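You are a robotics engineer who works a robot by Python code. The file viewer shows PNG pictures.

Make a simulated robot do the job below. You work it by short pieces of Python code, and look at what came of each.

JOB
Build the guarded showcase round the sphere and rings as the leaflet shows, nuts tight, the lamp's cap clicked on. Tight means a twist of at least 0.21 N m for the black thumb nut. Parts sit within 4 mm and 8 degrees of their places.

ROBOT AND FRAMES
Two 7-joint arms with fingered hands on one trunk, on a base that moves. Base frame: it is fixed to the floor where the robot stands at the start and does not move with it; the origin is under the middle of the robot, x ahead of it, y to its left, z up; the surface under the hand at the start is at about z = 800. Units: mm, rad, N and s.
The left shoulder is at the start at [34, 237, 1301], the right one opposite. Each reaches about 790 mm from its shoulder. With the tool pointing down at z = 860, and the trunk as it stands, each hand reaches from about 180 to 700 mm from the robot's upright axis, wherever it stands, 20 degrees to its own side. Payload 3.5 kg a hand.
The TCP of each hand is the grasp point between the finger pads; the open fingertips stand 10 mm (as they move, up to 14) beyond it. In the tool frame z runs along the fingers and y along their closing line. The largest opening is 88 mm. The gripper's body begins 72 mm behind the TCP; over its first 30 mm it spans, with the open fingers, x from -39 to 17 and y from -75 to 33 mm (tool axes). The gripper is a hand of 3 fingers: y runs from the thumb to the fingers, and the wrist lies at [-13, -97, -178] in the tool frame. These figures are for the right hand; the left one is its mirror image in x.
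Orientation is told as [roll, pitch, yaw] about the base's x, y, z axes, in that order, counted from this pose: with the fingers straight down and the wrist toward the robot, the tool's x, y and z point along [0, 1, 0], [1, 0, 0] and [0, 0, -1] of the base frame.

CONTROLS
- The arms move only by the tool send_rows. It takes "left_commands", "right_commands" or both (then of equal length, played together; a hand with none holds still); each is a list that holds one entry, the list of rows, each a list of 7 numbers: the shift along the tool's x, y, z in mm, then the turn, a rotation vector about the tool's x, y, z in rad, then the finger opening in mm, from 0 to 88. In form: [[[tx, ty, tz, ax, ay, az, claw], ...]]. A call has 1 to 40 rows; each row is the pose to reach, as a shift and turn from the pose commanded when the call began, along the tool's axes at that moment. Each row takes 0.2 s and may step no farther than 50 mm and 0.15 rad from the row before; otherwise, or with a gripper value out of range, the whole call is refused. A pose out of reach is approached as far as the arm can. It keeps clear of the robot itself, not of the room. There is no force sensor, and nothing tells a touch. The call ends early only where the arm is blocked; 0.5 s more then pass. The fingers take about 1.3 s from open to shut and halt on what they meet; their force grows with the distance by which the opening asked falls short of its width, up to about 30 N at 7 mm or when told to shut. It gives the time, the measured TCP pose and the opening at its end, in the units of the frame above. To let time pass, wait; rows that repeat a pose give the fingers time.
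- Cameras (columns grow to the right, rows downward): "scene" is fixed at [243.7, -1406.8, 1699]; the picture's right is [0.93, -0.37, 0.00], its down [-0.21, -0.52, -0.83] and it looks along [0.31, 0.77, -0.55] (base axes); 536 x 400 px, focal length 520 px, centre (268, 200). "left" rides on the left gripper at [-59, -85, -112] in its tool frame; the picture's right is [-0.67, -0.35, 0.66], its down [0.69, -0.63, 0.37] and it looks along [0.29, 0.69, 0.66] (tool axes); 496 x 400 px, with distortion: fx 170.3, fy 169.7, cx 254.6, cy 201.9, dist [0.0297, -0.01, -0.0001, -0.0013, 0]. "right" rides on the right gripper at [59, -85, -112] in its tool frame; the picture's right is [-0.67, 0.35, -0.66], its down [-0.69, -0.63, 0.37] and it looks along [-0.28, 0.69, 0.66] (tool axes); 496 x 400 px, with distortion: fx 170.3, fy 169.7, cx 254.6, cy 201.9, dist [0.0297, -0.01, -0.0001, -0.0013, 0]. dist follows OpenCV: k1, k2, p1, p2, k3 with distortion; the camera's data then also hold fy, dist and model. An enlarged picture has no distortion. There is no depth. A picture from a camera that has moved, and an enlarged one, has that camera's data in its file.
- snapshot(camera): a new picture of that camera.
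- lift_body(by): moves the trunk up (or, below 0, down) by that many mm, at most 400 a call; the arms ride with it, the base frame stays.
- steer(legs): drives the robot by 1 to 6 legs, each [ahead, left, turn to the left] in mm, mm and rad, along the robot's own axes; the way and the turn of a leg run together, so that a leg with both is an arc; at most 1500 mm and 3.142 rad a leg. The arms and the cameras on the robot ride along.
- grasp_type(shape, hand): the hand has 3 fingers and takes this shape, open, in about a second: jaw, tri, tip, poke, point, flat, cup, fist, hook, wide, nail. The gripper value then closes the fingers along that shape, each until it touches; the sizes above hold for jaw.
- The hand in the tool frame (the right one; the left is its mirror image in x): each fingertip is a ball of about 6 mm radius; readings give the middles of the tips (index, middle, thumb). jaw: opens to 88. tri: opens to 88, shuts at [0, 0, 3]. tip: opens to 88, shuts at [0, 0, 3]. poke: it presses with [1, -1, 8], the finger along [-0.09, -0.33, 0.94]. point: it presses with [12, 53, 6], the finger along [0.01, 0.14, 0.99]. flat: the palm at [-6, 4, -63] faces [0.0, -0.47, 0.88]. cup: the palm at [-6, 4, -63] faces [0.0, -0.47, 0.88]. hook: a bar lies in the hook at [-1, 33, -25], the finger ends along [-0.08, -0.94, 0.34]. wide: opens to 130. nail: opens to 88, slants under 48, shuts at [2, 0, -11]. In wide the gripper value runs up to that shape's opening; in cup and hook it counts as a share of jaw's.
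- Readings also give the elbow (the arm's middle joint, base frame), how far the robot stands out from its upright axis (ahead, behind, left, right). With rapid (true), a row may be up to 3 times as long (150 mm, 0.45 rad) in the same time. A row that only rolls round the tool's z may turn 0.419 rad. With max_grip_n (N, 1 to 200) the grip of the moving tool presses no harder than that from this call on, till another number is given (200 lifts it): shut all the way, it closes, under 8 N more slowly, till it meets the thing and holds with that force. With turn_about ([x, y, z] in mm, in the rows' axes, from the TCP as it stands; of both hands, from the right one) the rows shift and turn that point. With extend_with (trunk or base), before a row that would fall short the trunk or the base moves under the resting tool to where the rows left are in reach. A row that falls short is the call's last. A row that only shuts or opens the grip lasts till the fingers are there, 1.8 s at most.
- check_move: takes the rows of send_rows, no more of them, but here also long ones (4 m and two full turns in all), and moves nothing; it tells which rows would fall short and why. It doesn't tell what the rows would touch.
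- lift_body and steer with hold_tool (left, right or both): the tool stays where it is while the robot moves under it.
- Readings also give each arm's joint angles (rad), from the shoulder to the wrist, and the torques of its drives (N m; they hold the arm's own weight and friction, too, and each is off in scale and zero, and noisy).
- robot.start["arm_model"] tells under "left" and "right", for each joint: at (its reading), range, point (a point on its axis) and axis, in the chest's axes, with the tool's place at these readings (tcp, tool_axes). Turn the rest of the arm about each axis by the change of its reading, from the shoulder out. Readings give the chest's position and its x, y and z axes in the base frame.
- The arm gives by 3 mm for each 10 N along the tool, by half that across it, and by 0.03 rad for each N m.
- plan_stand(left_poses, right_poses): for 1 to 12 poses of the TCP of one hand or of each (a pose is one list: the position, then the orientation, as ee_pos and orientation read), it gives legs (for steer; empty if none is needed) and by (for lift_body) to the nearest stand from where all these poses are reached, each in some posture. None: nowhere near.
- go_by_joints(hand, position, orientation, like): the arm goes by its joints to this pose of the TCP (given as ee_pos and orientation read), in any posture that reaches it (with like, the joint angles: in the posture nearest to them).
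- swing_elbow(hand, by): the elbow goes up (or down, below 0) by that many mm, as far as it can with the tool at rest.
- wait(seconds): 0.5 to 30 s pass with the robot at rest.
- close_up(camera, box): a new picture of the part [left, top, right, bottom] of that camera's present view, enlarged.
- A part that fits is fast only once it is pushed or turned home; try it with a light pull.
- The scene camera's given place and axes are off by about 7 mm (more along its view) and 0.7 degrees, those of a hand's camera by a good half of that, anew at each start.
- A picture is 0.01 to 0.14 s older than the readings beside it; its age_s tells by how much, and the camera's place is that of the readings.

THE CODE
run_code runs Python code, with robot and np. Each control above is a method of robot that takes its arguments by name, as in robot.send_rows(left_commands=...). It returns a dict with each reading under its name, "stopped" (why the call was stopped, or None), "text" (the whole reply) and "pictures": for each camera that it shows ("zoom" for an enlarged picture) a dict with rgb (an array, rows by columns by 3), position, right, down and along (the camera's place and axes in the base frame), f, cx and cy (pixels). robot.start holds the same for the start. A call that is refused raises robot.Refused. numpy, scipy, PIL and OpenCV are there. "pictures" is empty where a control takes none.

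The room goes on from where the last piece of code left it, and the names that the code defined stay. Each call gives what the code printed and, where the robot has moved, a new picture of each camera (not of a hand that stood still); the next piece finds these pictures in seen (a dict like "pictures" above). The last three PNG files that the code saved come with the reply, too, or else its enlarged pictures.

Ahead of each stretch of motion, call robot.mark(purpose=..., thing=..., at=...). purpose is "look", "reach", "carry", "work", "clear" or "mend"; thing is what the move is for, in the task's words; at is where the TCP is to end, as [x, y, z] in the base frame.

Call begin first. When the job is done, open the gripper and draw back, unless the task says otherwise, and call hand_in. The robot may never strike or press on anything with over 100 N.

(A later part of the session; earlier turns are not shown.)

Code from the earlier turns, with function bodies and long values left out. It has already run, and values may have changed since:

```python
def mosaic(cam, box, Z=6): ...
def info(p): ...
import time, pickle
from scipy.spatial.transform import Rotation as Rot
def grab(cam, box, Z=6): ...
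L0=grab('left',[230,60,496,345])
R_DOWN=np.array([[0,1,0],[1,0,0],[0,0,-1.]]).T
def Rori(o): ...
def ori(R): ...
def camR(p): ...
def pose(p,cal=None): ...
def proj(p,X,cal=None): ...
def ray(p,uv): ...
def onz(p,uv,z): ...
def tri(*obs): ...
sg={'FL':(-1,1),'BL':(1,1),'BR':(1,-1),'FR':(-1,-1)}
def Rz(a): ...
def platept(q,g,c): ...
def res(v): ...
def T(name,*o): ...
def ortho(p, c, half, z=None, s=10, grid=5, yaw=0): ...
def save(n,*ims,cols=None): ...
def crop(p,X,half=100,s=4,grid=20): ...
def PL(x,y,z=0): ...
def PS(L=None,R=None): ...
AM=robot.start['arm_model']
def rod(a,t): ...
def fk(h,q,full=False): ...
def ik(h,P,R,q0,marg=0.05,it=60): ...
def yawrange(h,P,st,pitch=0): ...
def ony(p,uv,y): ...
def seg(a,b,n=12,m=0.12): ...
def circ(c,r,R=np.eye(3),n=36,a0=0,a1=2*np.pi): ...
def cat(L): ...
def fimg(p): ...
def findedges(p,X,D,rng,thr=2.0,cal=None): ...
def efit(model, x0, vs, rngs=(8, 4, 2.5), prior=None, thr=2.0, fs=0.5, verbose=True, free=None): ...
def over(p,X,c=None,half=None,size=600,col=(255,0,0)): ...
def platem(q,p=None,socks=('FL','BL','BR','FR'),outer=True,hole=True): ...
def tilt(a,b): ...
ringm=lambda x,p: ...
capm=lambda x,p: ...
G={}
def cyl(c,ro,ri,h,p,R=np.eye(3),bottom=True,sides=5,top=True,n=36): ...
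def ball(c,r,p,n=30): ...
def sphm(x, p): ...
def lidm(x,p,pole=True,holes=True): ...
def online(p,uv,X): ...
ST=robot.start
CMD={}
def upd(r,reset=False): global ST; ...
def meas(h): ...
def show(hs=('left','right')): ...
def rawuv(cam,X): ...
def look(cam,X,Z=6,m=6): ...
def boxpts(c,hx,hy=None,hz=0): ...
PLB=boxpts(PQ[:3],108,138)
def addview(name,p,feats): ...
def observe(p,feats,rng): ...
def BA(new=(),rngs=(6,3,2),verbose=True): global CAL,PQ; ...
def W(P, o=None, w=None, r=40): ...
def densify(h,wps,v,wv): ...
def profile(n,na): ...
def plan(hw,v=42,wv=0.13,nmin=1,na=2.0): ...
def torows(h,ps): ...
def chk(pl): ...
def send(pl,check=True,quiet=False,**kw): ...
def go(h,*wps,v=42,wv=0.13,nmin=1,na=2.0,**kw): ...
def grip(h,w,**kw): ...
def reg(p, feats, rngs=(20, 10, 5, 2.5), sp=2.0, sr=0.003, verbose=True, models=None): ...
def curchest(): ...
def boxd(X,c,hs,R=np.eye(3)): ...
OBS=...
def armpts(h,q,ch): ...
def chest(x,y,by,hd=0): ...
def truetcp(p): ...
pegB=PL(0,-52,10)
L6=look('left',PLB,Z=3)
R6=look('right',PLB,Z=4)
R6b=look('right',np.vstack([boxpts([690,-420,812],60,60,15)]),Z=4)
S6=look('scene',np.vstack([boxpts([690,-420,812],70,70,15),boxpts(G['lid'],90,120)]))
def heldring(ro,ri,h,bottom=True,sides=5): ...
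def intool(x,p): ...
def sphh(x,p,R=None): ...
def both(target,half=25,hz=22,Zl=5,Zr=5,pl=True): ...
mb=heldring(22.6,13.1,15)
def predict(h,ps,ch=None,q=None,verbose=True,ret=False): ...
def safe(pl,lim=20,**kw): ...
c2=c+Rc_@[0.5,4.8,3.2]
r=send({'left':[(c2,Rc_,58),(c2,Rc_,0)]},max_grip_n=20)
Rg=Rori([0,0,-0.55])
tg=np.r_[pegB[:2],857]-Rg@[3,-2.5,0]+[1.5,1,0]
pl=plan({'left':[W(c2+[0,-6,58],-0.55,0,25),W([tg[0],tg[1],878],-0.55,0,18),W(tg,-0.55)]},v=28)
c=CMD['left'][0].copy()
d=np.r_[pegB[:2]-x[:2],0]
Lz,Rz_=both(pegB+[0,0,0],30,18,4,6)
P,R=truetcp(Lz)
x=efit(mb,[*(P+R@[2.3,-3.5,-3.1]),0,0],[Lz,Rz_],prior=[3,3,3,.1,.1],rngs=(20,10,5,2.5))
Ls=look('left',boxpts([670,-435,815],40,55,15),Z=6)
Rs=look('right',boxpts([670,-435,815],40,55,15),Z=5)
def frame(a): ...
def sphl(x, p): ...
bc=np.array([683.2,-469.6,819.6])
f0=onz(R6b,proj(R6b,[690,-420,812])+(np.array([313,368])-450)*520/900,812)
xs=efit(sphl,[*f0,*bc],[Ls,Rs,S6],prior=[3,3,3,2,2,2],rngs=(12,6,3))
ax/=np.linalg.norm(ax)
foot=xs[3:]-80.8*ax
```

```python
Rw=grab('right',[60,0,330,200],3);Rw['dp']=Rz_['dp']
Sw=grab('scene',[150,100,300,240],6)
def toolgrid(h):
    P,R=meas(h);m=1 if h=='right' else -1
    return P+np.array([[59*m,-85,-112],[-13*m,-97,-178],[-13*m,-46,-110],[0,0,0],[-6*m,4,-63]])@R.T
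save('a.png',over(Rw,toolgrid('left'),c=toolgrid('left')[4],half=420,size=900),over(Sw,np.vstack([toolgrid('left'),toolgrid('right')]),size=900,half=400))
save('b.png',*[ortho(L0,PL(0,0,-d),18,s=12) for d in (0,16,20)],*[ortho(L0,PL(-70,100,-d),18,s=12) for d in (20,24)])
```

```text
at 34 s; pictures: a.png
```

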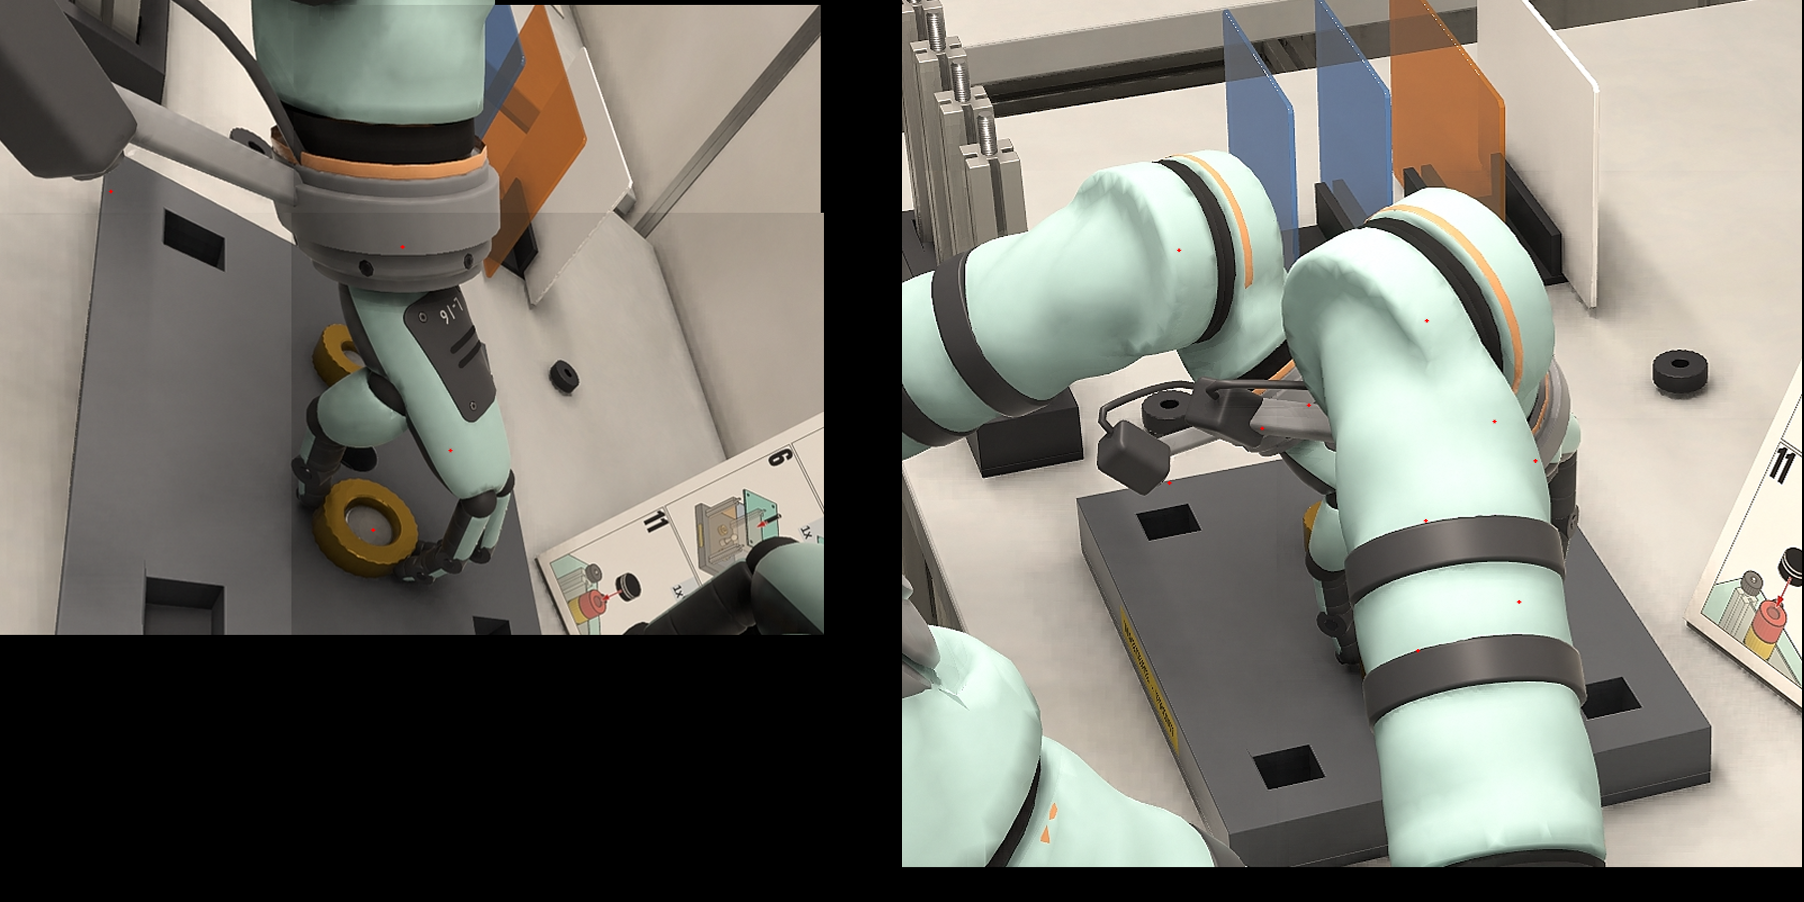

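View /workdir/runs/start0/b.png

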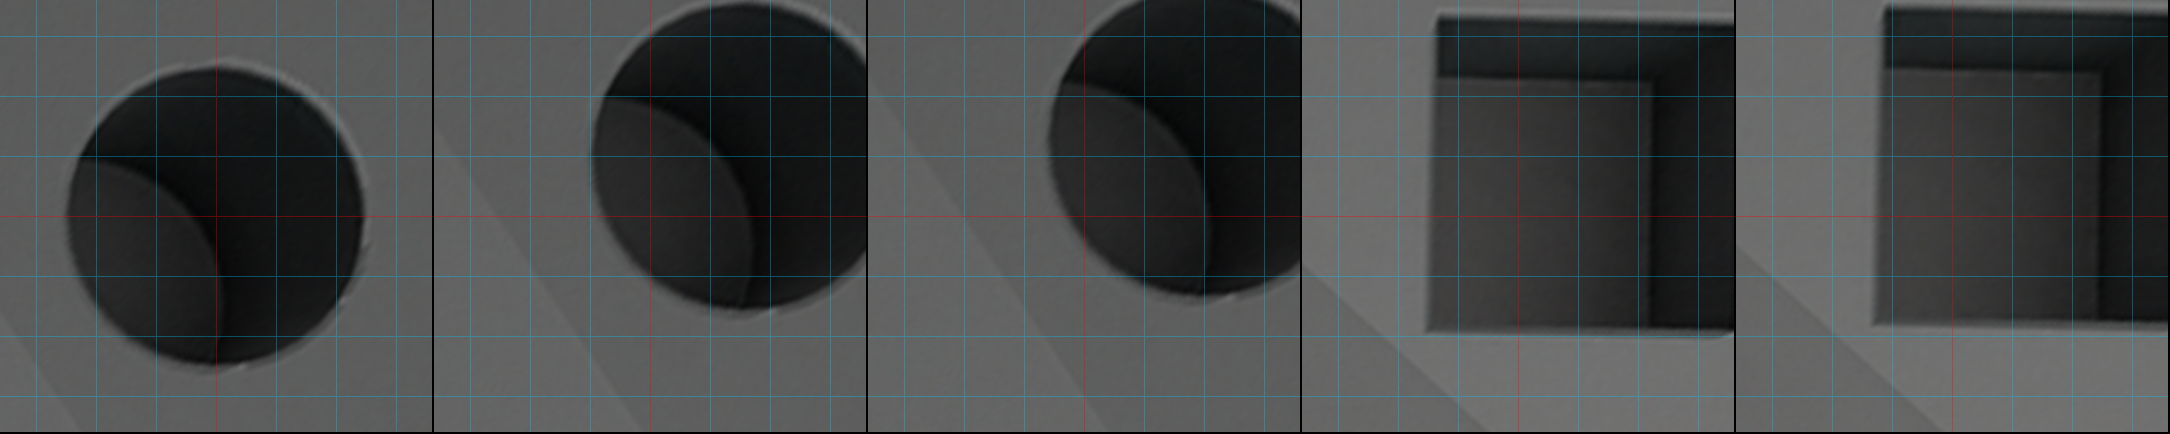

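```python
def armpts(h,q,ch):
    P,Rt,pts,axs=fk(h,q,True);c,Rc=ch;w=lambda x:c+Rc@x
    s,e,wr=w(pts[1]),w(pts[3]),w(pts[5]);P=w(P);Rt=Rc@Rt;m=1 if h=='right' else -1
    t=np.linspace(0,1,8)[:,None]
    X=np.vstack([s+(e-s)*t,e+(wr-e)*t,wr+(P+Rt@[-13*m,-46,-110]-wr)*np.linspace(0,1,4)[:,None],P+Rt@[64*m,-97,-123],P+Rt@[-10*m,-10,-78]])
    return X,np.r_[[55]*7,48,[48]*8,[50,45,40,38],23,27],e
def Rgrasp(th):
    a=np.r_[ax[:2],0];a/=np.linalg.norm(a);z=-(np.cos(th)*np.array([0,0,1.])+np.sin(th)*a);y=np.array([-a[1],a[0],0]);return np.array([np.cross(y,z),y,z]).T
def Rlean(yaw,lean): return Rz(yaw)@Rot.from_rotvec([-lean,0,0]).as_matrix()@R_DOWN  # lean>0: wrist toward +y
print(ori(Rgrasp(0.55)),ori(Rlean(0.35,-0.55)))
def iksols(h,P,R,ch,n=25):
    c,Rc=ch;rg=np.array(AM[h]['range']);rs=np.random.RandomState(0);out=[]
    for k in range(n):
        q0=np.array(ST[h+'_joint angles'])+rs.randn(7)*0.5*(k>0);q,ok=ik(h,Rc.T@(np.array(P)-c),Rc.T@R,np.clip(q0,rg[:,0],rg[:,1]))
        if ok: out.append(q)
    return out
for st in [(241.5,-401,-100),(200,-250,-60),(170,-100,-60)]:
  print(st)
  for yaw in (0,0.3,0.6,0.9,1.2,1.5):
    so=iksols('right',[617,-168,860],Rlean(yaw,1.0),chest(*st),10)
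    print(yaw,len(so),(so[0],armpts('right',so[0],chest(*st))[2]) if so else '')
```

```text
[0.55 0.   0.35] [0.55 0.   0.35]
(241.5, -401, -100)
0 0 
0.3 0 
0.6 0 
0.9 0 
1.2 10 (array([ 1.1 , -0.29, -1.53,  1.25,  0.31, -1.69,  0.94]), array([ 491.84, -486.19, 1017.82]))
1.5 10 (array([ 1.07, -0.11, -1.52,  1.46,  0.18, -1.37,  0.65]), array([ 514.19, -535.02, 1008.88]))
(200, -250, -60)
0 0 
0.3 10 (array([ 0.96, -0.34, -1.33,  0.87,  0.58, -2.3 ,  1.57]), array([ 420.5 , -330.1 , 1044.45]))
0.6 10 (array([ 0.89, -0.15, -1.41,  1.23,  0.41, -2.15,  1.33]), array([ 435.33, -386.21, 1021.98]))
0.9 10 (array([ 0.86,  0.03, -1.46,  1.49,  0.23, -1.88,  1.06]), array([ 446.8, -438.6, 1014.2]))
1.2 10 (array([ 0.83,  0.2 , -1.47,  1.66,  0.06, -1.52,  0.77]), array([ 450.94, -490.31, 1012.62]))
1.5 10 (array([ 0.77,  0.35, -1.4 ,  1.76, -0.05, -1.09,  0.41]), array([ 443.3 , -537.4 , 1011.18]))
(170, -100, -60)
0 10 (array([ 0.8 ,  0.01, -1.12,  1.23,  0.7 , -2.63,  1.75]), array([ 408.84, -287.05, 1007.5 ]))
0.3 10 (array([ 0.78,  0.17, -1.26,  1.5 ,  0.52, -2.38,  1.47]), array([ 411.36, -336.34, 1004.03]))
0.6 10 (array([ 0.74,  0.33, -1.32,  1.71,  0.29, -2.05,  1.17]), array([ 407.76, -385.39, 1005.88]))
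0.9 10 (array([ 0.69,  0.49, -1.33,  1.86,  0.07, -1.66,  0.87]), array([ 395.41, -434.74, 1011.36]))
1.2 10 (array([ 0.6 ,  0.64, -1.24,  1.94, -0.08, -1.19,  0.52]), array([ 370.49, -478.69, 1015.69]))
1.5 10 (array([ 0.52,  0.74, -1.11,  1.94, -0.04, -0.71,  0.08]), array([ 347.67, -509.61, 1022.42]))
at 34 s; pictures: none, as the robot has not moved
```

```python
SOCK={k:PL(a*70,b*100) for k,(a,b) in sg.items()}
def feas(h,P,R,ch,marg=0.15):
    c,Rc=ch
    for q0 in ([0.5,0.5,0.0,1.7,1.1,-1.9,0.6],[0.8,0.3,-1.0,1.5,0.4,-2,1.2],[0.6,1.0,-0.3,1.7,1.5,-1.5,-0.3]):
        q,ok=ik(h,Rc.T@(np.array(P)-c),Rc.T@R,q0,marg=marg,it=40)
        if ok: return True
    return False
T_={'sph':[('right',[665,-422,818],Rgrasp(0.55)),('right',[617,-168,855],Rlean(0.7,1.02))],
 'post':[('left',[512,75,935],Rori([0,0,0])),('left',[512,75,980],Rori([0,0,0])),('left',[515,255,935],Rori([0,0,0]))]+[('left',[*SOCK[k][:2],z],Rori([0,0,0])) for k in SOCK for z in (935,980)],
 'blue':[('left',[671,180,915],Rori([0,0,0])),('left',[721,180,1050],Rori([0,0,0]))]+[('left',[*PL(0,s_*100)[:2],z],Rori([0,0,-1.59])) for s_ in (1,-1) for z in (940,1100)],
 'wide':[('left',[821,178,915],Rori([0,0,0])),('left',[821,178,1050],Rori([0,0,0]))]+[('left',[*PL(s_*70,0)[:2],z],Rori([0,0,0])) for s_ in (1,-1) for z in (940,1100)]}
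t0=time.time()
import warnings; warnings.simplefilter('ignore')
for by in (0,-60):
  for x_ in (60,110,160):
    for y_ in (-100,-200,-300):
        ch=chest(x_,y_,by)
        print(by,x_,y_,{k:''.join('#' if feas(*t,ch) else '.' for t in v) for k,v in T_.items()})
print(time.time()-t0)
```

```text
0 60 -100 {'sph': '.#', 'post': '#######..##', 'blue': '####..', 'wide': '...###'}
0 60 -200 {'sph': '..', 'post': '#######..##', 'blue': '####.#', 'wide': '..####'}
0 60 -300 {'sph': '..', 'post': '###########', 'blue': '#.####', 'wide': '..####'}
0 110 -100 {'sph': '.#', 'post': '#######..##', 'blue': '####.#', 'wide': '.#####'}
0 110 -200 {'sph': '##', 'post': '###########', 'blue': '######', 'wide': '..####'}
0 110 -300 {'sph': '#.', 'post': '###########', 'blue': '######', 'wide': '..####'}
0 160 -100 {'sph': '##', 'post': '#######.###', 'blue': '######', 'wide': '######'}
0 160 -200 {'sph': '##', 'post': '###########', 'blue': '######', 'wide': '.#####'}
0 160 -300 {'sph': '#.', 'post': '###########', 'blue': '######', 'wide': '..####'}
-60 60 -100 {'sph': '.#', 'post': '#######..##', 'blue': '####..', 'wide': '..####'}
-60 60 -200 {'sph': '##', 'post': '###########', 'blue': '######', 'wide': '..####'}
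-60 60 -300 {'sph': '#.', 'post': '###########', 'blue': '######', 'wide': '..####'}
-60 110 -100 {'sph': '##', 'post': '#######.###', 'blue': '######', 'wide': '######'}
-60 110 -200 {'sph': '##', 'post': '###########', 'blue': '######', 'wide': '.#####'}
-60 110 -300 {'sph': '#.', 'post': '###########', 'blue': '######', 'wide': '..####'}
-60 160 -100 {'sph': '##', 'post': '..#########', 'blue': '######', 'wide': '######'}
-60 160 -200 {'sph': '##', 'post': '..#########', 'blue': '######', 'wide': '######'}
-60 160 -300 {'sph': '#.', 'post': '####.######', 'blue': '######', 'wide': '.####.'}
13.846022844314575
at 34 s; pictures: none, as the robot has not moved
```

```python
robot.mark(purpose='clear',thing='big ring',at=[590,-170,935])
c,Rc_,_=CMD['left']
send({'left':[(c+[0,0,0.8],Rc_,58)]},quiet=True)
pl=plan({'left':[W(c+[0,0,45],None,56,25),W([590,-161,935],-0.05,48)],'right':[W([640,-385,945],0.55,46)]},v=32)
safe(pl)
robot.mark(purpose='mend',thing='fallen sphere (step to where it can be stood up)',at=[640,-385,945])
b0=np.array(ST['robot x, y, heading'])
r=robot.lift_body(by=100,hold_tool='right');upd(r);CMD['left'][0]=CMD['left'][0]+[0,0,100];show()
```

```text
left end elbow [327.35 -65.31 903.18] q [ 0.15  0.32 -0.    2.49  1.22 -2.42  1.2 ] bad [5, 6] column 93 
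   near: {}
right end elbow [ 484.76 -671.52  962.57] q [ 0.73  0.26 -0.71  2.1   1.1  -2.13  1.33] bad [] column 77 
   near: {}
CHECK: left hand would fall short: row 6, 7 (row 6: joint 4 at its end (1 is at the shoulder); short by 15.0 mm and 0.087 rad; another posture of the arm reaches the last pose; with extend_with the robot looks for a place from which the rows are in reach)
left fingertips at the last pose, as now bent (base frame): [[623.0, -169.0, 933.0], [624.0, -155.0, 933.0], [552.0, -160.0, 934.0]]
right fingertips at the last pose, as now bent (base frame): [[638.0, -381.0, 943.0], [644.0, -394.0, 944.0], [640.0, -388.0, 945.0]]
Traceback (most recent call last):
  File "code43", line 6, in <module>
    safe(pl)
    ~~~~^^^^
  File "code36", line 19, in safe
    return send(pl,**kw)
  File "code20", line 47, in send
    if 'fall short' in t and not 'no row' in t.lower(): print('CHECK:',t); raise RuntimeError('would fall short')
                                                                           ^^^^^^^^^^^^^^^^^^^^^^^^^^^^^^^^^^^^^^
RuntimeError: would fall short
at 35 s; pictures: scene, left
```

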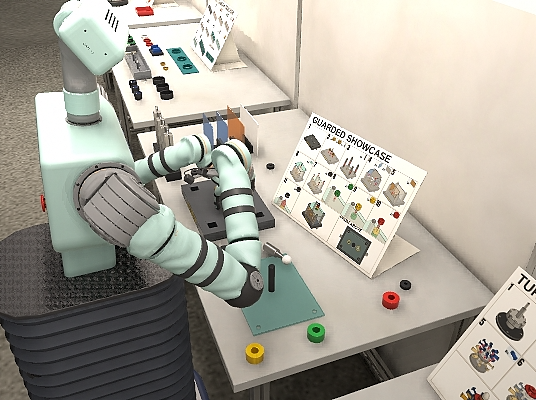

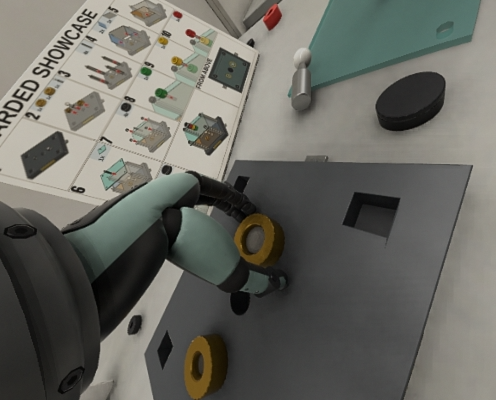

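```python
def simseq(h,start,wps,ch,q0,v=30):
    old=CMD[h];CMD[h]=[np.array(start[0],float),start[1],0];ps=plan({h:wps},v=v)[h];CMD[h]=old
    c,Rc=ch;q=np.array(q0,float);rg=np.array(AM[h]['range']);mm=np.full(7,9.)
    for P,R,w in ps:
        q,ok=ik(h,Rc.T@(P-c),Rc.T@R,q,marg=0.02);mm=np.minimum(mm,np.minimum(q-rg[:,0],rg[:,1]-q))
    qe=predict(h,ps,ch,q0);print('   min joint margins',mm);return qe
posts=[np.array(p_) for p_ in ([511.4,73.5],[513,134],[514,193.7],[514.6,253.5])]
def postseq(order):
    w=[]
    for p_,k in zip(posts,order):
        s_=SOCK[k];w+=[W([*p_,1000],0,r=10),W([*p_,935],r=0),W([*p_,985],r=10),W([*s_[:2],985],r=10),W([*s_[:2],935],r=0),W([*s_[:2],1000],r=10)]
    return w
O_=OBS.pop('rackposts')
for st in [(165,-165,0),(130,-165,0),(130,-180,-25)]:
    print(st);ch=chest(*st)
    q=simseq('left',([540,60,1010],Rori([0,0,-0.1])),postseq(['BR','FR','BL','FL']),ch,[0.15,0.32,0,2.3,1.2,-2.2,1.0])
    simseq('right',([640,-385,945],Rori([0,0,0.55])),[W([665,-422,870],Rgrasp(0.55)),W([665,-422,818],r=0),W([665,-422,890]),W([617,-168,900],Rlean(0.7,1.02)),W([617,-168,850])],ch,[0.6,0.2,-0.6,1.6,0.9,-1.7,1.0])
OBS['rackposts']=O_
```

```text
(165, -165, 0)
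left end elbow [ 232.34    3.04 1001.37] q [ 0.11 -0.21 -0.33  2.19  0.35 -2.09  0.88] bad [] column -66 
   near: {}
   min joint margins [1.   0.04 1.8  0.1  1.62 0.67 1.57]
right end elbow [ 323.03 -367.98 1023.78] q [ 0.47  0.   -1.1   1.23 -0.34 -1.48  0.81] bad [] column -9 
   near: {'table': (37, 22, 'cam'), 'plate': (42, 22, 'palm'), 'pole': (12, 6, 'W')}
   min joint margins [1.51 0.4  1.47 0.76 1.14 1.31 2.19]
(130, -165, 0)
left end elbow [ 233.96   20.18 1005.83] q [ 0.24 -0.14 -0.29  2.08  0.42 -2.08  0.94] bad [] column -56 
   near: {}
   min joint margins [1.11 0.07 1.86 0.22 1.67 0.71 1.58]
right end elbow [ 310.4  -356.63 1037.78] q [ 0.56 -0.02 -1.07  1.09 -0.32 -1.4   0.81] bad [] column 3 
   near: {'table': (37, 22, 'cam'), 'plate': (42, 22, 'palm'), 'pole': (12, 6, 'W')}
   min joint margins [1.61 0.38 1.49 0.59 1.12 1.39 2.19]
(130, -180, -25)
left end elbow [248.25   2.02 982.94] q [ 0.29 -0.16 -0.23  2.16  0.51 -2.23  0.97] bad [] column -45 
   near: {}
   min joint margins [1.14 0.11 1.85 0.16 1.56 0.54 1.51]
right end elbow [ 325.36 -370.86 1017.36] q [ 0.62 -0.01 -1.11  1.18 -0.21 -1.52  0.81] bad [] column 9 
   near: {'table': (37, 22, 'cam'), 'plate': (42, 22, 'palm'), 'pole': (12, 6, 'W')}
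   min joint margins [1.63 0.39 1.46 0.83 1.2  1.27 2.19]
at 35 s; pictures: none, as the robot has not moved
```

```python
def postseq(order,yw=-1.59):
    w=[]
    for p_,k in zip(posts,order):
        s_=SOCK[k];w+=[W([*p_,1000],-0.02,r=10),W([*p_,935],r=0),W([*p_,985],r=10),W([*s_[:2],985],yw,r=10),W([*s_[:2],935],r=0),W([*s_[:2],1000],r=10)]
    return w
def panelseq():
    w=[]
    for p_,s_,yw in (([671,180],PL(0,-100),-1.59),([721,180],PL(0,100),-1.59),([821,178],PL(70,0),-0.02),([771,178],PL(-70,0),-0.02)):
        w+=[W([*p_,1000],-0.02,r=10),W([*p_,918],r=0),W([*p_,1060],r=10),W([*s_[:2],1095],yw,r=10),W([*s_[:2],940],r=0),W([*s_[:2],1010],r=10)]
    return w
for st in [(165,-140,0),(150,-130,-20),(140,-150,-40)]:
    print(st);ch=chest(*st)
    O_=OBS.pop('rackposts')
    q=simseq('left',([540,60,1010],Rori([0,0,-0.1])),postseq(['BR','FR','BL','FL']),ch,[0.15,0.32,0,2.3,1.2,-2.2,1.0])
    q=simseq('left',([549,-67,1000],Rori([0,0,-1.59])),panelseq(),ch,q)
    OBS['rackposts']=O_
    simseq('right',([640,-385,945],Rori([0,0,0.55])),[W([665,-422,870],Rgrasp(0.55)),W([665,-422,818],r=0),W([665,-422,890]),W([617,-168,900],Rlean(0.7,1.02)),W([617,-168,850])],ch,[0.6,0.2,-0.6,1.6,0.9,-1.7,1.0])
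```

```text
(165, -140, 0)
left end elbow [ 487.01   40.57 1228.53] q [ 1.3   0.05 -0.01  0.05  1.66 -2.14 -0.81] bad [18, 19, 21, 22, 23, 24, 25, 26, 27, 28, 29, 30, 31, 32, 33, 34, 35, 36, 37, 38, 39, 40, 41, 42, 43, 44, 45, 46, 47, 48, 49, 50, 51, 52, 53, 54, 55, 56, 57, 58, 59, 60, 61, 62, 63, 64, 65, 66, 67, 68, 69, 70, 71, 72, 73, 74, 75, 76, 77, 78, 79, 80, 81, 82, 83, 84, 85, 86, 87, 88, 89, 90, 91, 92, 93, 94, 95, 96, 97, 98, 99, 100, 101, 102, 103, 104, 105, 106, 107, 108, 109, 110, 111, 112, 113, 114, 115, 116, 117, 118, 119, 120, 121, 122, 123] column 65 
   near: {'panelsB': (-24, 38, 'palm'), 'panelsO': (37, 41, 'palm')}
   min joint margins [1.07 0.04 2.07 0.02 1.05 0.69 1.85]
left end elbow [ 414.69 -107.5  1242.64] q [ 1.57 -0.38 -1.57  0.05  2.   -1.75  1.32] bad [0, 1, 2, 3, 4, 5, 6, 7, 8, 9, 10, 11, 12, 13, 14, 15, 16, 17, 18, 19, 20, 21, 22, 23, 24, 25, 26, 27, 28, 29, 30, 31, 32, 33, 34, 35, 36, 37, 38, 39, 40, 41, 42, 43, 44, 45, 46, 47, 48, 49, 50, 51, 52, 53, 54, 55, 56, 57, 58, 59, 60, 61, 62, 63, 64, 65, 66, 67, 68, 69, 70, 71, 72, 73, 74, 75, 76, 77, 78, 79, 80, 81, 82, 83, 84, 85, 86, 87, 88, 89, 90, 91, 92, 93, 94, 95, 96, 97, 98, 99, 100, 101, 102, 103, 104, 105, 106, 107, 108, 109, 110, 111, 112, 113, 114, 115, 116, 117, 118, 119, 120, 121, 122, 123, 124, 125, 126, 127, 128, 129, 130, 131, 132, 133, 134, 135, 136, 137, 138, 139, 140, 141, 142, 143, 144, 145, 146, 147, 148, 149, 150, 151, 152, 153, 154, 155, 156, 157, 158, 159, 160, 161, 162, 163, 164] column 142 
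   near: {'panelsB': (34, 14, 'palm'), 'panelsO': (12, 14, 'palm')}
   min joint margins [1.19 0.02 0.99 0.02 0.67 0.64 1.56]
right end elbow [ 313.01 -364.44 1017.08] q [ 0.42  0.06 -1.06  1.31 -0.36 -1.45  0.75] bad [] column -6 
   near: {'table': (37, 22, 'cam'), 'plate': (42, 22, 'palm'), 'pole': (12, 6, 'W')}
   min joint margins [1.48 0.47 1.51 0.74 1.09 1.35 2.25]
(150, -130, -20)
left end elbow [ 365.1  190.9 1046.5] q [ 0.6   0.38 -0.4   1.84  1.81 -2.02 -0.01] bad [18, 19, 20] column 29 
   near: {}
   min joint margins [1.04 0.2  1.98 0.1  1.06 0.56 1.86]
left end elbow [ 321.76   37.88 1014.88] q [ 0.52 -0.14 -0.68  1.91  0.63 -2.39  1.61] bad [] column -21 
   near: {'panelsB': (47, 60, 'palm'), 'panelsO': (44, 98, 'palm')}
   min joint margins [1.52 0.02 1.75 0.53 0.87 0.18 1.38]
right end elbow [ 312.84 -368.03 1000.56] q [ 0.47  0.12 -1.05  1.4  -0.29 -1.49  0.72] bad [] column 10 
   near: {'table': (37, 22, 'cam'), 'plate': (42, 22, 'palm'), 'pole': (12, 6, 'W')}
   min joint margins [1.52 0.52 1.52 0.71 1.1  1.31 2.28]
(140, -150, -40)
left end elbow [ 479.07   35.49 1214.71] q [ 1.42  0.1   0.01  0.05  1.74 -2.26 -0.69] bad [19, 20, 21, 22, 23, 24, 25, 26, 27, 28, 29, 30, 31, 32, 33, 34, 35, 36, 37, 38, 39, 40, 41, 42, 43, 44, 45, 46, 47, 48, 49, 50, 51, 52, 53, 54, 55, 56, 57, 58, 59, 60, 61, 62, 63, 64, 65, 66, 67, 68, 69, 70, 71, 72, 73, 74, 75, 76, 77, 78, 79, 80, 81, 82, 83, 84, 85, 86, 87, 88, 89, 90, 91, 92, 93, 94, 95, 96, 97, 98, 99, 100, 101, 102, 103, 104, 105, 106, 107, 108, 109, 110, 111, 112, 113, 114, 115, 116, 117, 118, 119, 120, 121, 122, 123] column 74 
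   near: {'panelsB': (-7, 38, 'palm'), 'panelsO': (38, 38, 'palm')}
   min joint margins [1.2  0.09 2.16 0.02 1.06 0.45 1.79]
left end elbow [ 396.97 -126.36 1222.55] q [ 1.7  -0.38 -1.58  0.05  2.03 -1.87  1.4 ] bad [0, 1, 2, 3, 4, 5, 6, 7, 8, 9, 10, 11, 12, 13, 14, 15, 16, 17, 18, 19, 20, 21, 22, 23, 24, 25, 26, 27, 28, 29, 30, 31, 32, 33, 34, 35, 36, 37, 38, 39, 40, 41, 42, 43, 44, 45, 46, 47, 48, 49, 50, 51, 52, 53, 54, 55, 56, 57, 58, 59, 60, 61, 62, 63, 64, 65, 66, 67, 68, 69, 70, 71, 72, 73, 74, 75, 76, 77, 78, 79, 80, 81, 82, 83, 84, 85, 86, 87, 88, 89, 90, 91, 92, 93, 94, 95, 96, 97, 98, 99, 100, 101, 102, 103, 104, 105, 106, 107, 108, 109, 110, 111, 112, 113, 114, 115, 116, 117, 118, 119, 120, 121, 122, 123, 124, 125, 126, 127, 128, 129, 130, 131, 132, 133, 134, 135, 136, 137, 138, 139, 140, 141, 142, 143, 144, 145, 146, 147, 148, 149, 150, 151, 152, 153, 154, 155, 156, 157, 158, 159, 160, 161, 162, 163, 164] column 160 
   near: {'panelsB': (39, 14, 'palm'), 'panelsO': (20, 14, 'palm')}
   min joint margins [1.1  0.02 0.99 0.02 0.79 0.55 1.53]
right end elbow [ 327.22 -377.08  990.3 ] q [ 0.56  0.1  -1.08  1.4  -0.18 -1.58  0.75] bad [] column 17 
   near: {'table': (37, 22, 'cam'), 'plate': (42, 22, 'palm'), 'pole': (12, 6, 'W')}
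   min joint margins [1.58 0.5  1.49 0.7  1.16 1.21 2.25]
at 35 s; pictures: none, as the robot has not moved
```

```python
robot.mark(purpose='clear',thing='big ring',at=[615,-190,915])
c,Rc_,_=CMD['left']
pl=plan({'left':[W(c+[0,0,45],None,56,25),W([615,-190,915],-0.45,48)],'right':[W([640,-385,945],0.55,46)]},v=32)
safe(pl)
robot.mark(purpose='mend',thing='fallen sphere (step to where it can be stood up)',at=[640,-385,945])
b0=np.array(ST['robot x, y, heading'])
r=robot.lift_body(by=100,hold_tool='right');upd(r);CMD['left'][0]=CMD['left'][0]+[0,0,100];show()
```

```text
left end elbow [332.63 -18.44 924.1 ] q [ 0.16  0.5  -0.09  2.39  1.26 -2.01  0.79] bad [] column 94 
   near: {}
right end elbow [ 484.83 -671.63  962.65] q [ 0.73  0.26 -0.71  2.1   1.1  -2.13  1.33] bad [] column 78 
   near: {}
5 rows
t 36.4 stopped None base [241.5, -401.1, -0.001] chest [239.7, -399.5, 1190.3]
left [614.1, -191.6, 919.1] [-0.003, 0.001, -0.452] w 47.3 | meas-cmd [-0.9 -1.6  4.1] [-2.26  2.21 -2.  ] 
   elbow [335.6, -15.6, 929.5] q [0.169, 0.52, -0.086, 2.403, 1.285, -2.023, 0.817] 
   tau [7.31, 4.06, 3.39, 3.31, -0.07, 0.3, 0.13] tips [[-5.5, 29.5, 3.9], [8.8, 30.1, 3.8], [-0.7, -30.7, 3.1]]
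right [638.5, -386.2, 944.9] [0.001, -0.005, 0.552] w 39.1 | meas-cmd [-1.5 -1.2 -0.1] [ 3.47 -3.74  2.  ] 
   elbow [485.2, -676.1, 965.0] q [0.728, 0.267, -0.717, 2.121, 1.11, -2.143, 1.34] 
   tau [10.46, -0.76, 3.35, 3.44, -0.21, -0.04, 0.02] tips [[4.6, 26.7, 2.8], [-8.9, 26.6, 3.1], [0.5, -28.6, 2.2]]
t 38.6 stopped None base [241.5, -401.1, -0.001] chest [217.6, -399.2, 1290.2]
left [614.6, -191.3, 1015.8] [-0.002, 0.001, -0.452] w 47.5 | meas-cmd [-0.4 -1.3  0.8] [-1.36  1.77 -2.  ] 
   elbow [358.9, 83.4, 1139.0] q [0.321, 1.031, -0.478, 2.328, 1.196, -1.491, 0.997] 
   tau [9.1, 6.49, 6.53, 1.88, -0.16, 0.28, 0.14] tips [[-5.5, 29.5, 3.9], [8.8, 30.1, 3.8], [0.5, -31.2, 3.5]]
right [638.5, -386.5, 944.5] [0.0, -0.005, 0.554] w 44.7 | meas-cmd [-1.5 -1.5 -0.5] [ 2.62 -4.26  4.  ] 
   elbow [436.3, -699.6, 1053.5] q [0.569, 0.326, -0.874, 1.895, 0.784, -1.634, 1.089] 
   tau [10.14, -0.09, 3.94, 4.46, -0.11, 0.04, 0.04] tips [[5.4, 28.3, 3.1], [-9.0, 28.9, 2.9], [-0.1, -30.1, 2.2]]
at 39 s; pictures: scene, right, left
```

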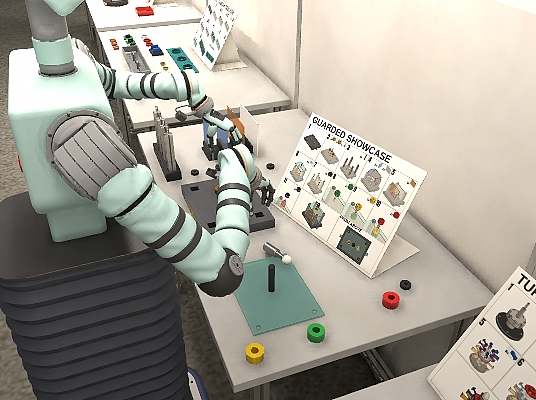

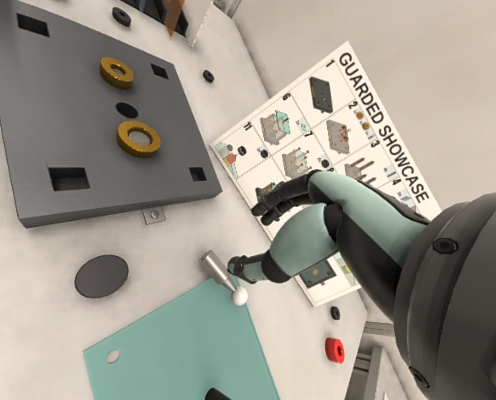

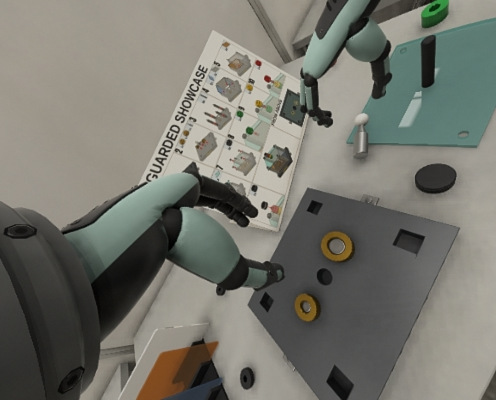

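```python
L9=look('left',np.vstack([PLB,boxpts(G['cap'],25)]),Z=4);reg(L9,['plate'])
R9=look('right',np.vstack([PLB,boxpts(G['cap'],25),boxpts(G['red'],25),boxpts(G['nut4'],20)]),Z=3);reg(R9,['plate'])
addview('L9',L9,['plate','cap']);addview('R9',R9,['plate','cap','red','nut4','nut3','nut2'])
addview('L6',L6,['plate']);addview('R6',R6,['plate','nut1','nut3'])
b0=np.array(ST['robot x, y, heading']);lp=meas('left')[0]
r=robot.steer(legs=[[165-b0[0],-160-b0[1],0.0]],hold_tool='right');upd(r)
b1=np.array(ST['robot x, y, heading']);CMD['left'][0]=CMD['left'][0]+np.r_[b1[:2]-b0[:2],0];CMD['left'][1]=Rz(b1[2]-b0[2])@CMD['left'][1];show()
L10=look('left',np.vstack([PLB,boxpts([513,160,900],20,110,80)]),Z=3);reg(L10,['plate'])
addview('L10',L10,['plate','nut1','nut3'])
BA(['L9','R9','L6','R6','L10'],rngs=(4,2))
```

```text
reg left [-0.46 -1.48 -1.1   0.36  2.4   0.87] n 235 in1px 0.91 med 0.13
reg right [-0.81  0.72 -0.79 -1.62  0.11 -0.99] n 243 in1px 0.95 med 0.18
t 43.9 stopped None base [163.5, -168.9, -0.002] chest [144.5, -168.6, 1290.1]
left [539.4, 40.2, 1016.7] [-0.002, 0.001, -0.452] w 47.5 | meas-cmd [ 2.4 -2.   1.7] [-1.36  1.77 -1.  ] 
   elbow [285.1, 317.4, 1140.5] q [0.321, 1.033, -0.476, 2.33, 1.197, -1.491, 0.997] 
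   tau [8.81, 6.07, 6.26, 2.15, -0.19, 0.36, 0.14] tips [[-5.5, 29.5, 3.9], [8.8, 30.1, 3.8], [0.5, -31.2, 3.5]]
right [640.3, -396.1, 945.5] [0.001, -0.005, 0.554] w 44.7 | meas-cmd [  0.3 -11.1   0.5] [ 3.47 -3.73  4.  ] 
   elbow [325.0, -620.7, 1123.0] q [0.469, 0.883, -0.593, 1.796, 1.204, -1.159, 0.468] 
   tau [10.45, 6.25, 5.23, 3.22, -0.08, 0.12, 0.03] tips [[5.4, 28.3, 3.1], [-9.0, 28.9, 2.9], [-0.1, -30.1, 2.2]]
reg left [-0.7   0.68  0.15 -1.38  0.13  0.03] n 262 in1px 0.99 med 0.16
scene [ 2.01 -6.61 -3.11 -6.97  7.48 -1.53] +- [1.45 1.08 1.04 0.54 0.96 0.72]
left [ 1.84 -3.03  2.92  0.48  1.63 -0.61] +- [0.83 0.87 0.85 1.06 0.97 0.98]
right [-1.37 -0.68 -0.45 -2.43 -2.18 -3.93] +- [0.82 0.81 0.81 1.07 0.91 0.99]
S0 [0. 0. 0. 0. 0. 0.] {'plate': 0.16, 'lid': 0.06, 'sph': 0.22, 'big': 0.26, 'nut1': 0.22, 'nut2': 0.21, 'nut3': 0.22, 'nut4': 0.32, 'green': 0.37, 'yellow': 0.21, 'red': 0.28, 'cap': 0.1}
L0 [-0.15  0.17 -0.26  0.42 -0.06 -0.13] {'plate': 0.2, 'big': 0.47, 'small': 0.13, 'nut1': 0.39, 'nut2': 0.28, 'nut3': 0.12}
R0 [-0.24 -0.51  0.17  1.22  0.39 -0.24] {'plate': 0.19, 'big': 0.4, 'small': 0.21, 'nut1': 0.22, 'nut2': 0.22, 'nut3': 0.24, 'green': 0.21, 'yellow': 0.24, 'cap': 0.15}
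L1 [ 0.87 -0.58 -0.23  0.62 -0.33 -0.59] {'plate': 0.82, 'sph': 0.13, 'nut4': 0.27, 'nut2': 0.28}
R1 [-0.26  0.73 -0.01  0.32  0.04  1.31] {'lid': 0.06, 'sph': 0.12, 'nut4': 0.22, 'red': 0.12, 'green': 0.31}
L2 [ 0.23  0.31  0.24  0.19 -0.18  0.33] {'small': 0.45, 'big': 0.52, 'nut3': 0.53}
R2 [-0.28 -0.95 -0.52 -1.15  0.45  0.3 ] {'sph': 0.18, 'red': 0.35, 'nut4': 0.41}
L3 [ 0.32  0.07  0.27  0.02 -0.24  0.11] {'small': 0.44, 'nut3': 0.48}
R3 [ 0.58  0.14  0.72  0.35 -0.08  0.22] {'sph': 0.28, 'nut4': 0.4}
L9 [-0.32 -0.55 -0.88 -0.34  0.99  0.48] {'plate': 0.08, 'cap': 0.11}
R9 [-0.68 -0.32 -0.63 -1.52  0.12 -0.63] {'plate': 0.11, 'cap': 0.1, 'red': 0.18, 'nut4': 0.24, 'nut3': 0.14, 'nut2': 0.19}
L6 [-0.22 -0.38  0.17 -0.68  0.83 -0.53] {'plate': 0.12}
R6 [ 0.01  1.01  0.19  0.85 -0.49 -0.71] {'plate': 0.12, 'nut1': 0.27, 'nut3': 0.14}
L10 [-0.23  0.8   0.34 -0.   -0.4   0.26] {'plate': 0.16, 'nut1': 0.25, 'nut3': 0.45}
big [781.07 -58.26 815.95  22.43  13.69  15.81] 
cap [ 551.02 -368.79  816.47   19.89    0.     15.98] 
green [ 648.91 -712.8   821.29   19.61    8.44   21.03] 
lid [ 610.56 -545.47  805.96   -0.02    0.      0.     87.98  118.02    5.16    7.9    76.      6.05] -0.0235
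nut1 [585.61  62.44 812.62  13.75   4.37   9.18] 
nut2 [671.95  65.4  812.6   13.72   4.35   9.18] 
nut3 [834.94   6.66 812.69  13.7    4.39   9.12] 
nut4 [ 926.23 -654.32  812.39   13.75    4.53    8.93] 
plate [ 618.29 -168.91  830.03   -0.02  104.94  134.94   69.98  100.02   12.22   12.33] -0.0201
red [ 860.24 -688.53  821.12   19.58    8.44   20.95] 
small [907.17 -43.59 815.44  17.71   8.12  14.83] 
sph [ 932.31 -712.82  800.34   11.87   44.     80.87   12.32] 
yellow [ 502.06 -715.16  821.2    19.64    8.42   20.98] 
plate sd [0.79 0.76 0.73]
at 44 s; pictures: scene, right, left, 331_zoom.png, 332_zoom.png, 333_zoom.png
```

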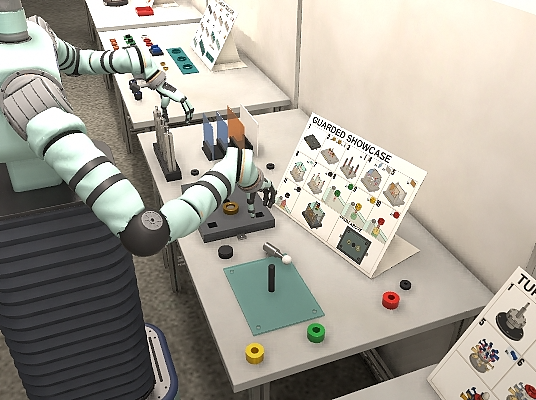

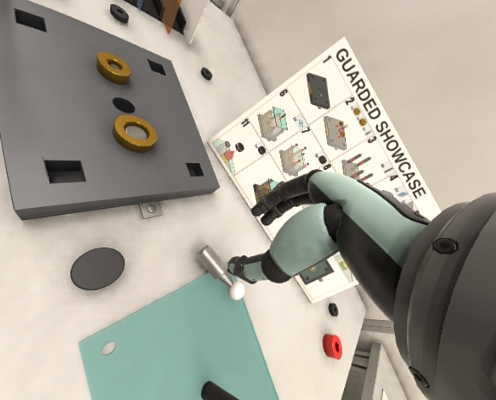

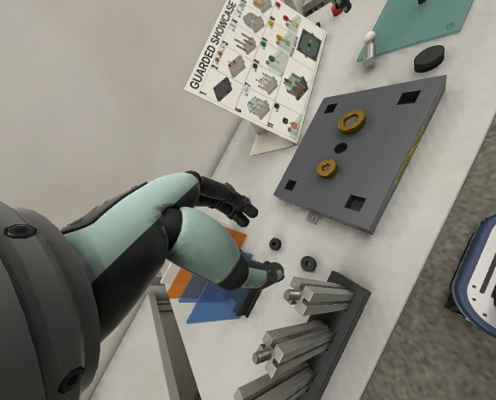

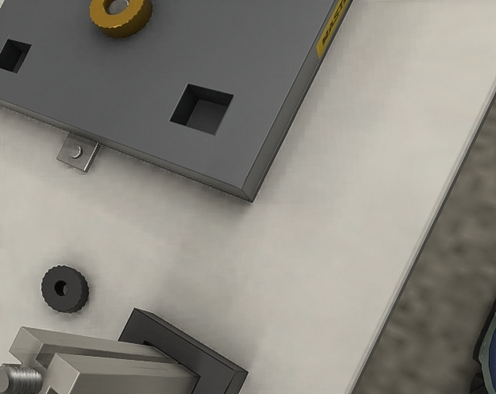

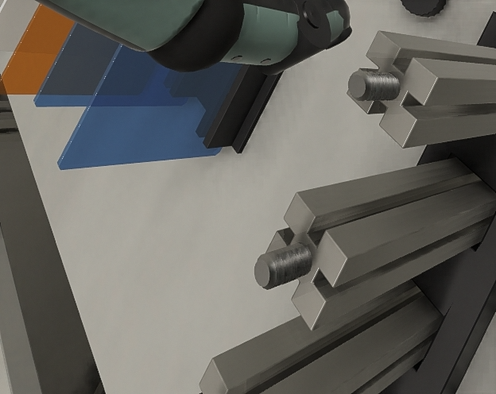

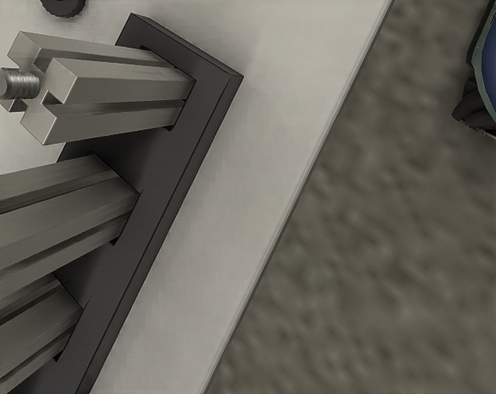

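```python
CMD['right'][0]=CMD['right'][0]+[0,-10,0]
Rs=look('right',boxpts([670,-435,815],40,55,15),Z=5);Rw=look('right',PLB,Z=2.5);reg(Rw,['plate']);Rs['dp']=Rw['dp']
Ls=look('left',boxpts([670,-435,815],40,55,15),Z=6);Ls['dp']=L10['dp']
xs=efit(sphl,xs+[1.6,-0.4,0,1.6,-0.4,0],[Ls,Rs,S6],prior=[3,3,3,2,2,2],rngs=(6,3,2))
ax=xs[3:]-xs[:3];ax/=np.linalg.norm(ax);foot=xs[3:]-80.8*ax;print(foot,ax)
Rg=Rgrasp(0.52);gp=foot+30*ax+[0,0,2.3]+Rg@[0,1.5,0];print(gp)
robot.mark(purpose='mend',thing='fallen sphere',at=[float(v) for v in gp])
pl=plan({'right':[W(gp+[0,0,55],Rg,46,20),W(gp+[0,0,14],Rg,46)]},v=28)
safe(pl,10)
Rs=look('right',np.vstack([boxpts(foot,25,25,15),boxpts(xs[3:],20,20,15)]),Z=3)
Rw=look('right',PLB,Z=2.5);reg(Rw,['plate']);Rs['dp']=Rw['dp'];P,R=truetcp(Rs);print(P,P-gp,R.T@(foot+30*ax-P))
tips=lambda h,p: truetcp(p)[0]+np.array(ST[h+'_fingertips'])@truetcp(p)[1].T
Ss=look('scene',boxpts([660,-470,850],70,80,70))
save('a.png',over(Rs,np.vstack([sphl(xs,Rs)[0],tips('right',Rs)]),size=800),over(Ss,np.vstack([sphl(xs,Ss)[0],tips('right',Rs)]),size=800,half=260))
```

```text
reg right [-1.33  0.11 -0.07 -0.5  -0.02  0.29] n 242 in1px 0.97 med 0.14
fit [ 657.1538 -395.1704  816.5157  684.5766 -469.9377  819.5895] inl [(49, 58), (50, 58), (54, 58)] in1px 0.96 med 0.23
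[ 656.77 -394.14  816.47] [ 0.34 -0.94  0.04]
[ 668.51 -421.76  819.93]
right end elbow [ 342.26 -561.23 1080.92] q [ 0.48  0.63 -0.47  1.01  1.84 -0.98 -0.2 ] bad [] column 161 
   near: {'pole': (23, 6, 'W')}
7 rows
t 46.4 stopped None base [163.6, -169.0, -0.002] chest [143.2, -169.3, 1289.9]
right [669.6, -420.9, 835.9] [0.519, 0.0, 0.358] w 44.7 | meas-cmd [1.09 0.86 1.97] [-0.94 -0.35  6.46] 
   elbow [337.7, -563.3, 1082.0] q [0.478, 0.634, -0.469, 1.031, 1.827, -0.983, -0.175] 
   tau [11.5, 6.38, 3.77, 3.48, 0.32, 0.12, 0.01] tips [[5.4, 28.3, 3.1], [-9.0, 28.9, 2.9], [-0.1, -30.1, 2.2]]
reg right [ 0.69 -0.24  0.55 -0.87 -1.08  0.87] n 155 in1px 0.99 med 0.10
[ 670.4  -421.18  836.51] [ 1.89  0.58 16.58] [-9.23 -3.49 16.46]
at 46 s; pictures: scene, right, a.png
```

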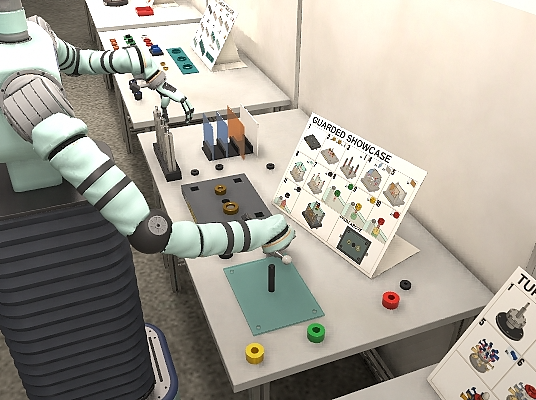

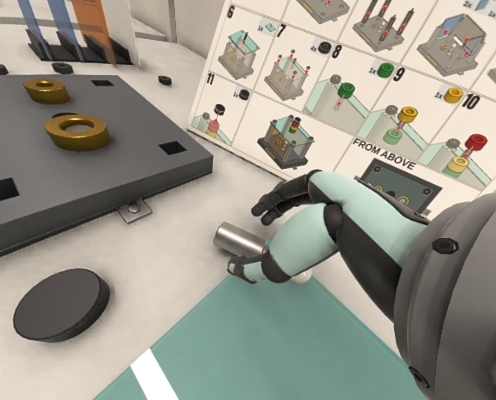

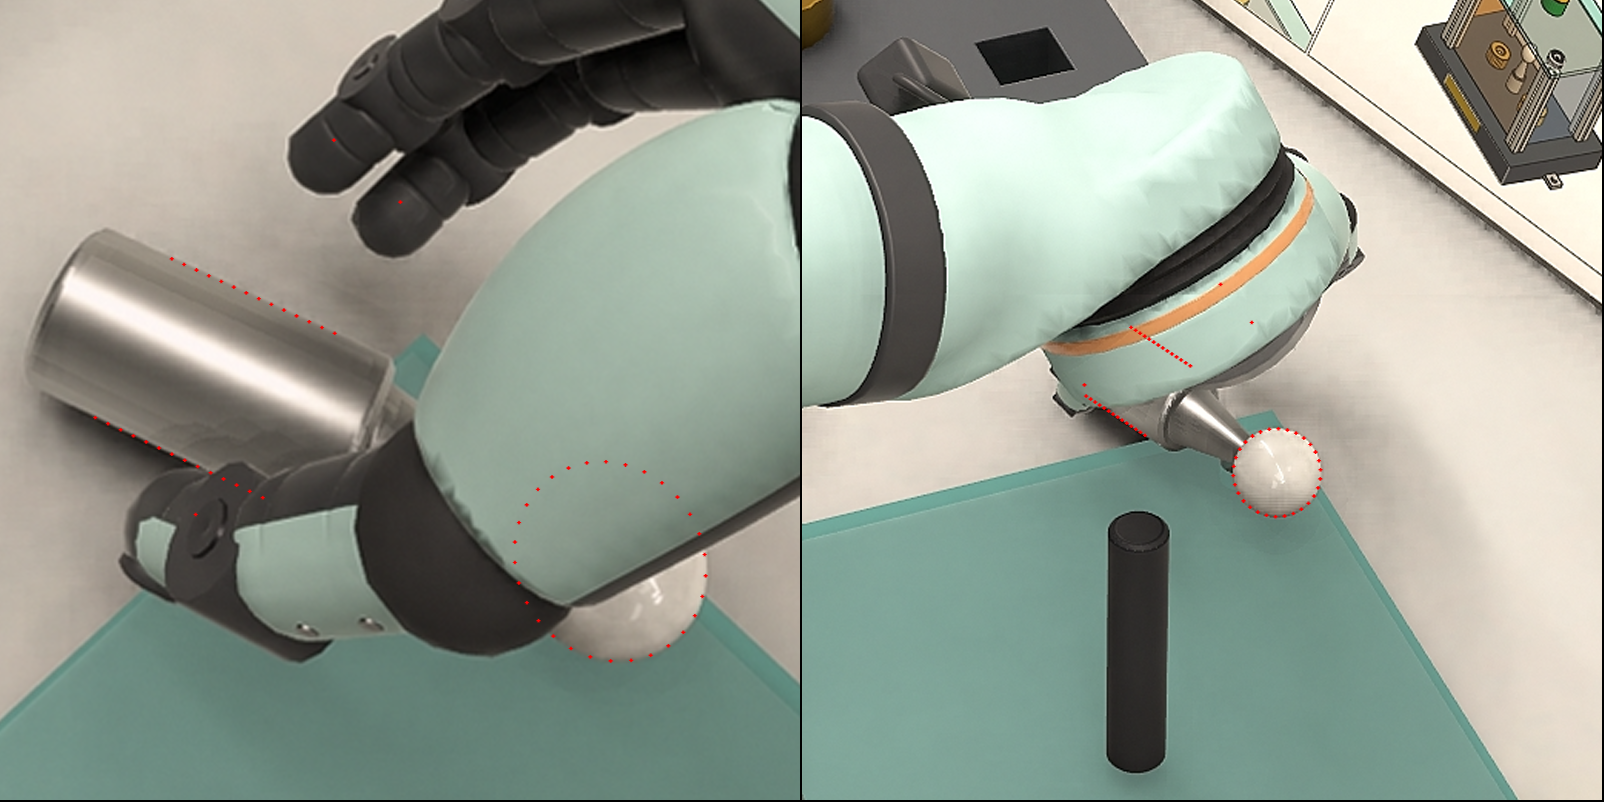

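```python
Lp=look('left',boxpts([630,-500,890],70,60,80),Z=6);Lp['dp']=L10['dp']
q=np.array(ST['right_joint angles']);X,rr,e=armpts('right',q,curchest());print(X[16:],boxd(X[16:],*OBS['pole'])-rr[16:])
save('a.png',over(Lp,X[16:],c=[630,-500,880],half=300,size=900))
```

```text
[[ 610.14 -548.    985.92]
 [ 622.2  -531.67  966.27]
 [ 634.25 -515.35  946.63]
 [ 646.31 -499.02  926.98]
 [ 577.36 -460.17  976.33]
 [ 673.66 -469.16  900.72]] [49.92 35.62 26.65 25.09 97.92 62.6 ]
at 46 s; pictures: a.png
```

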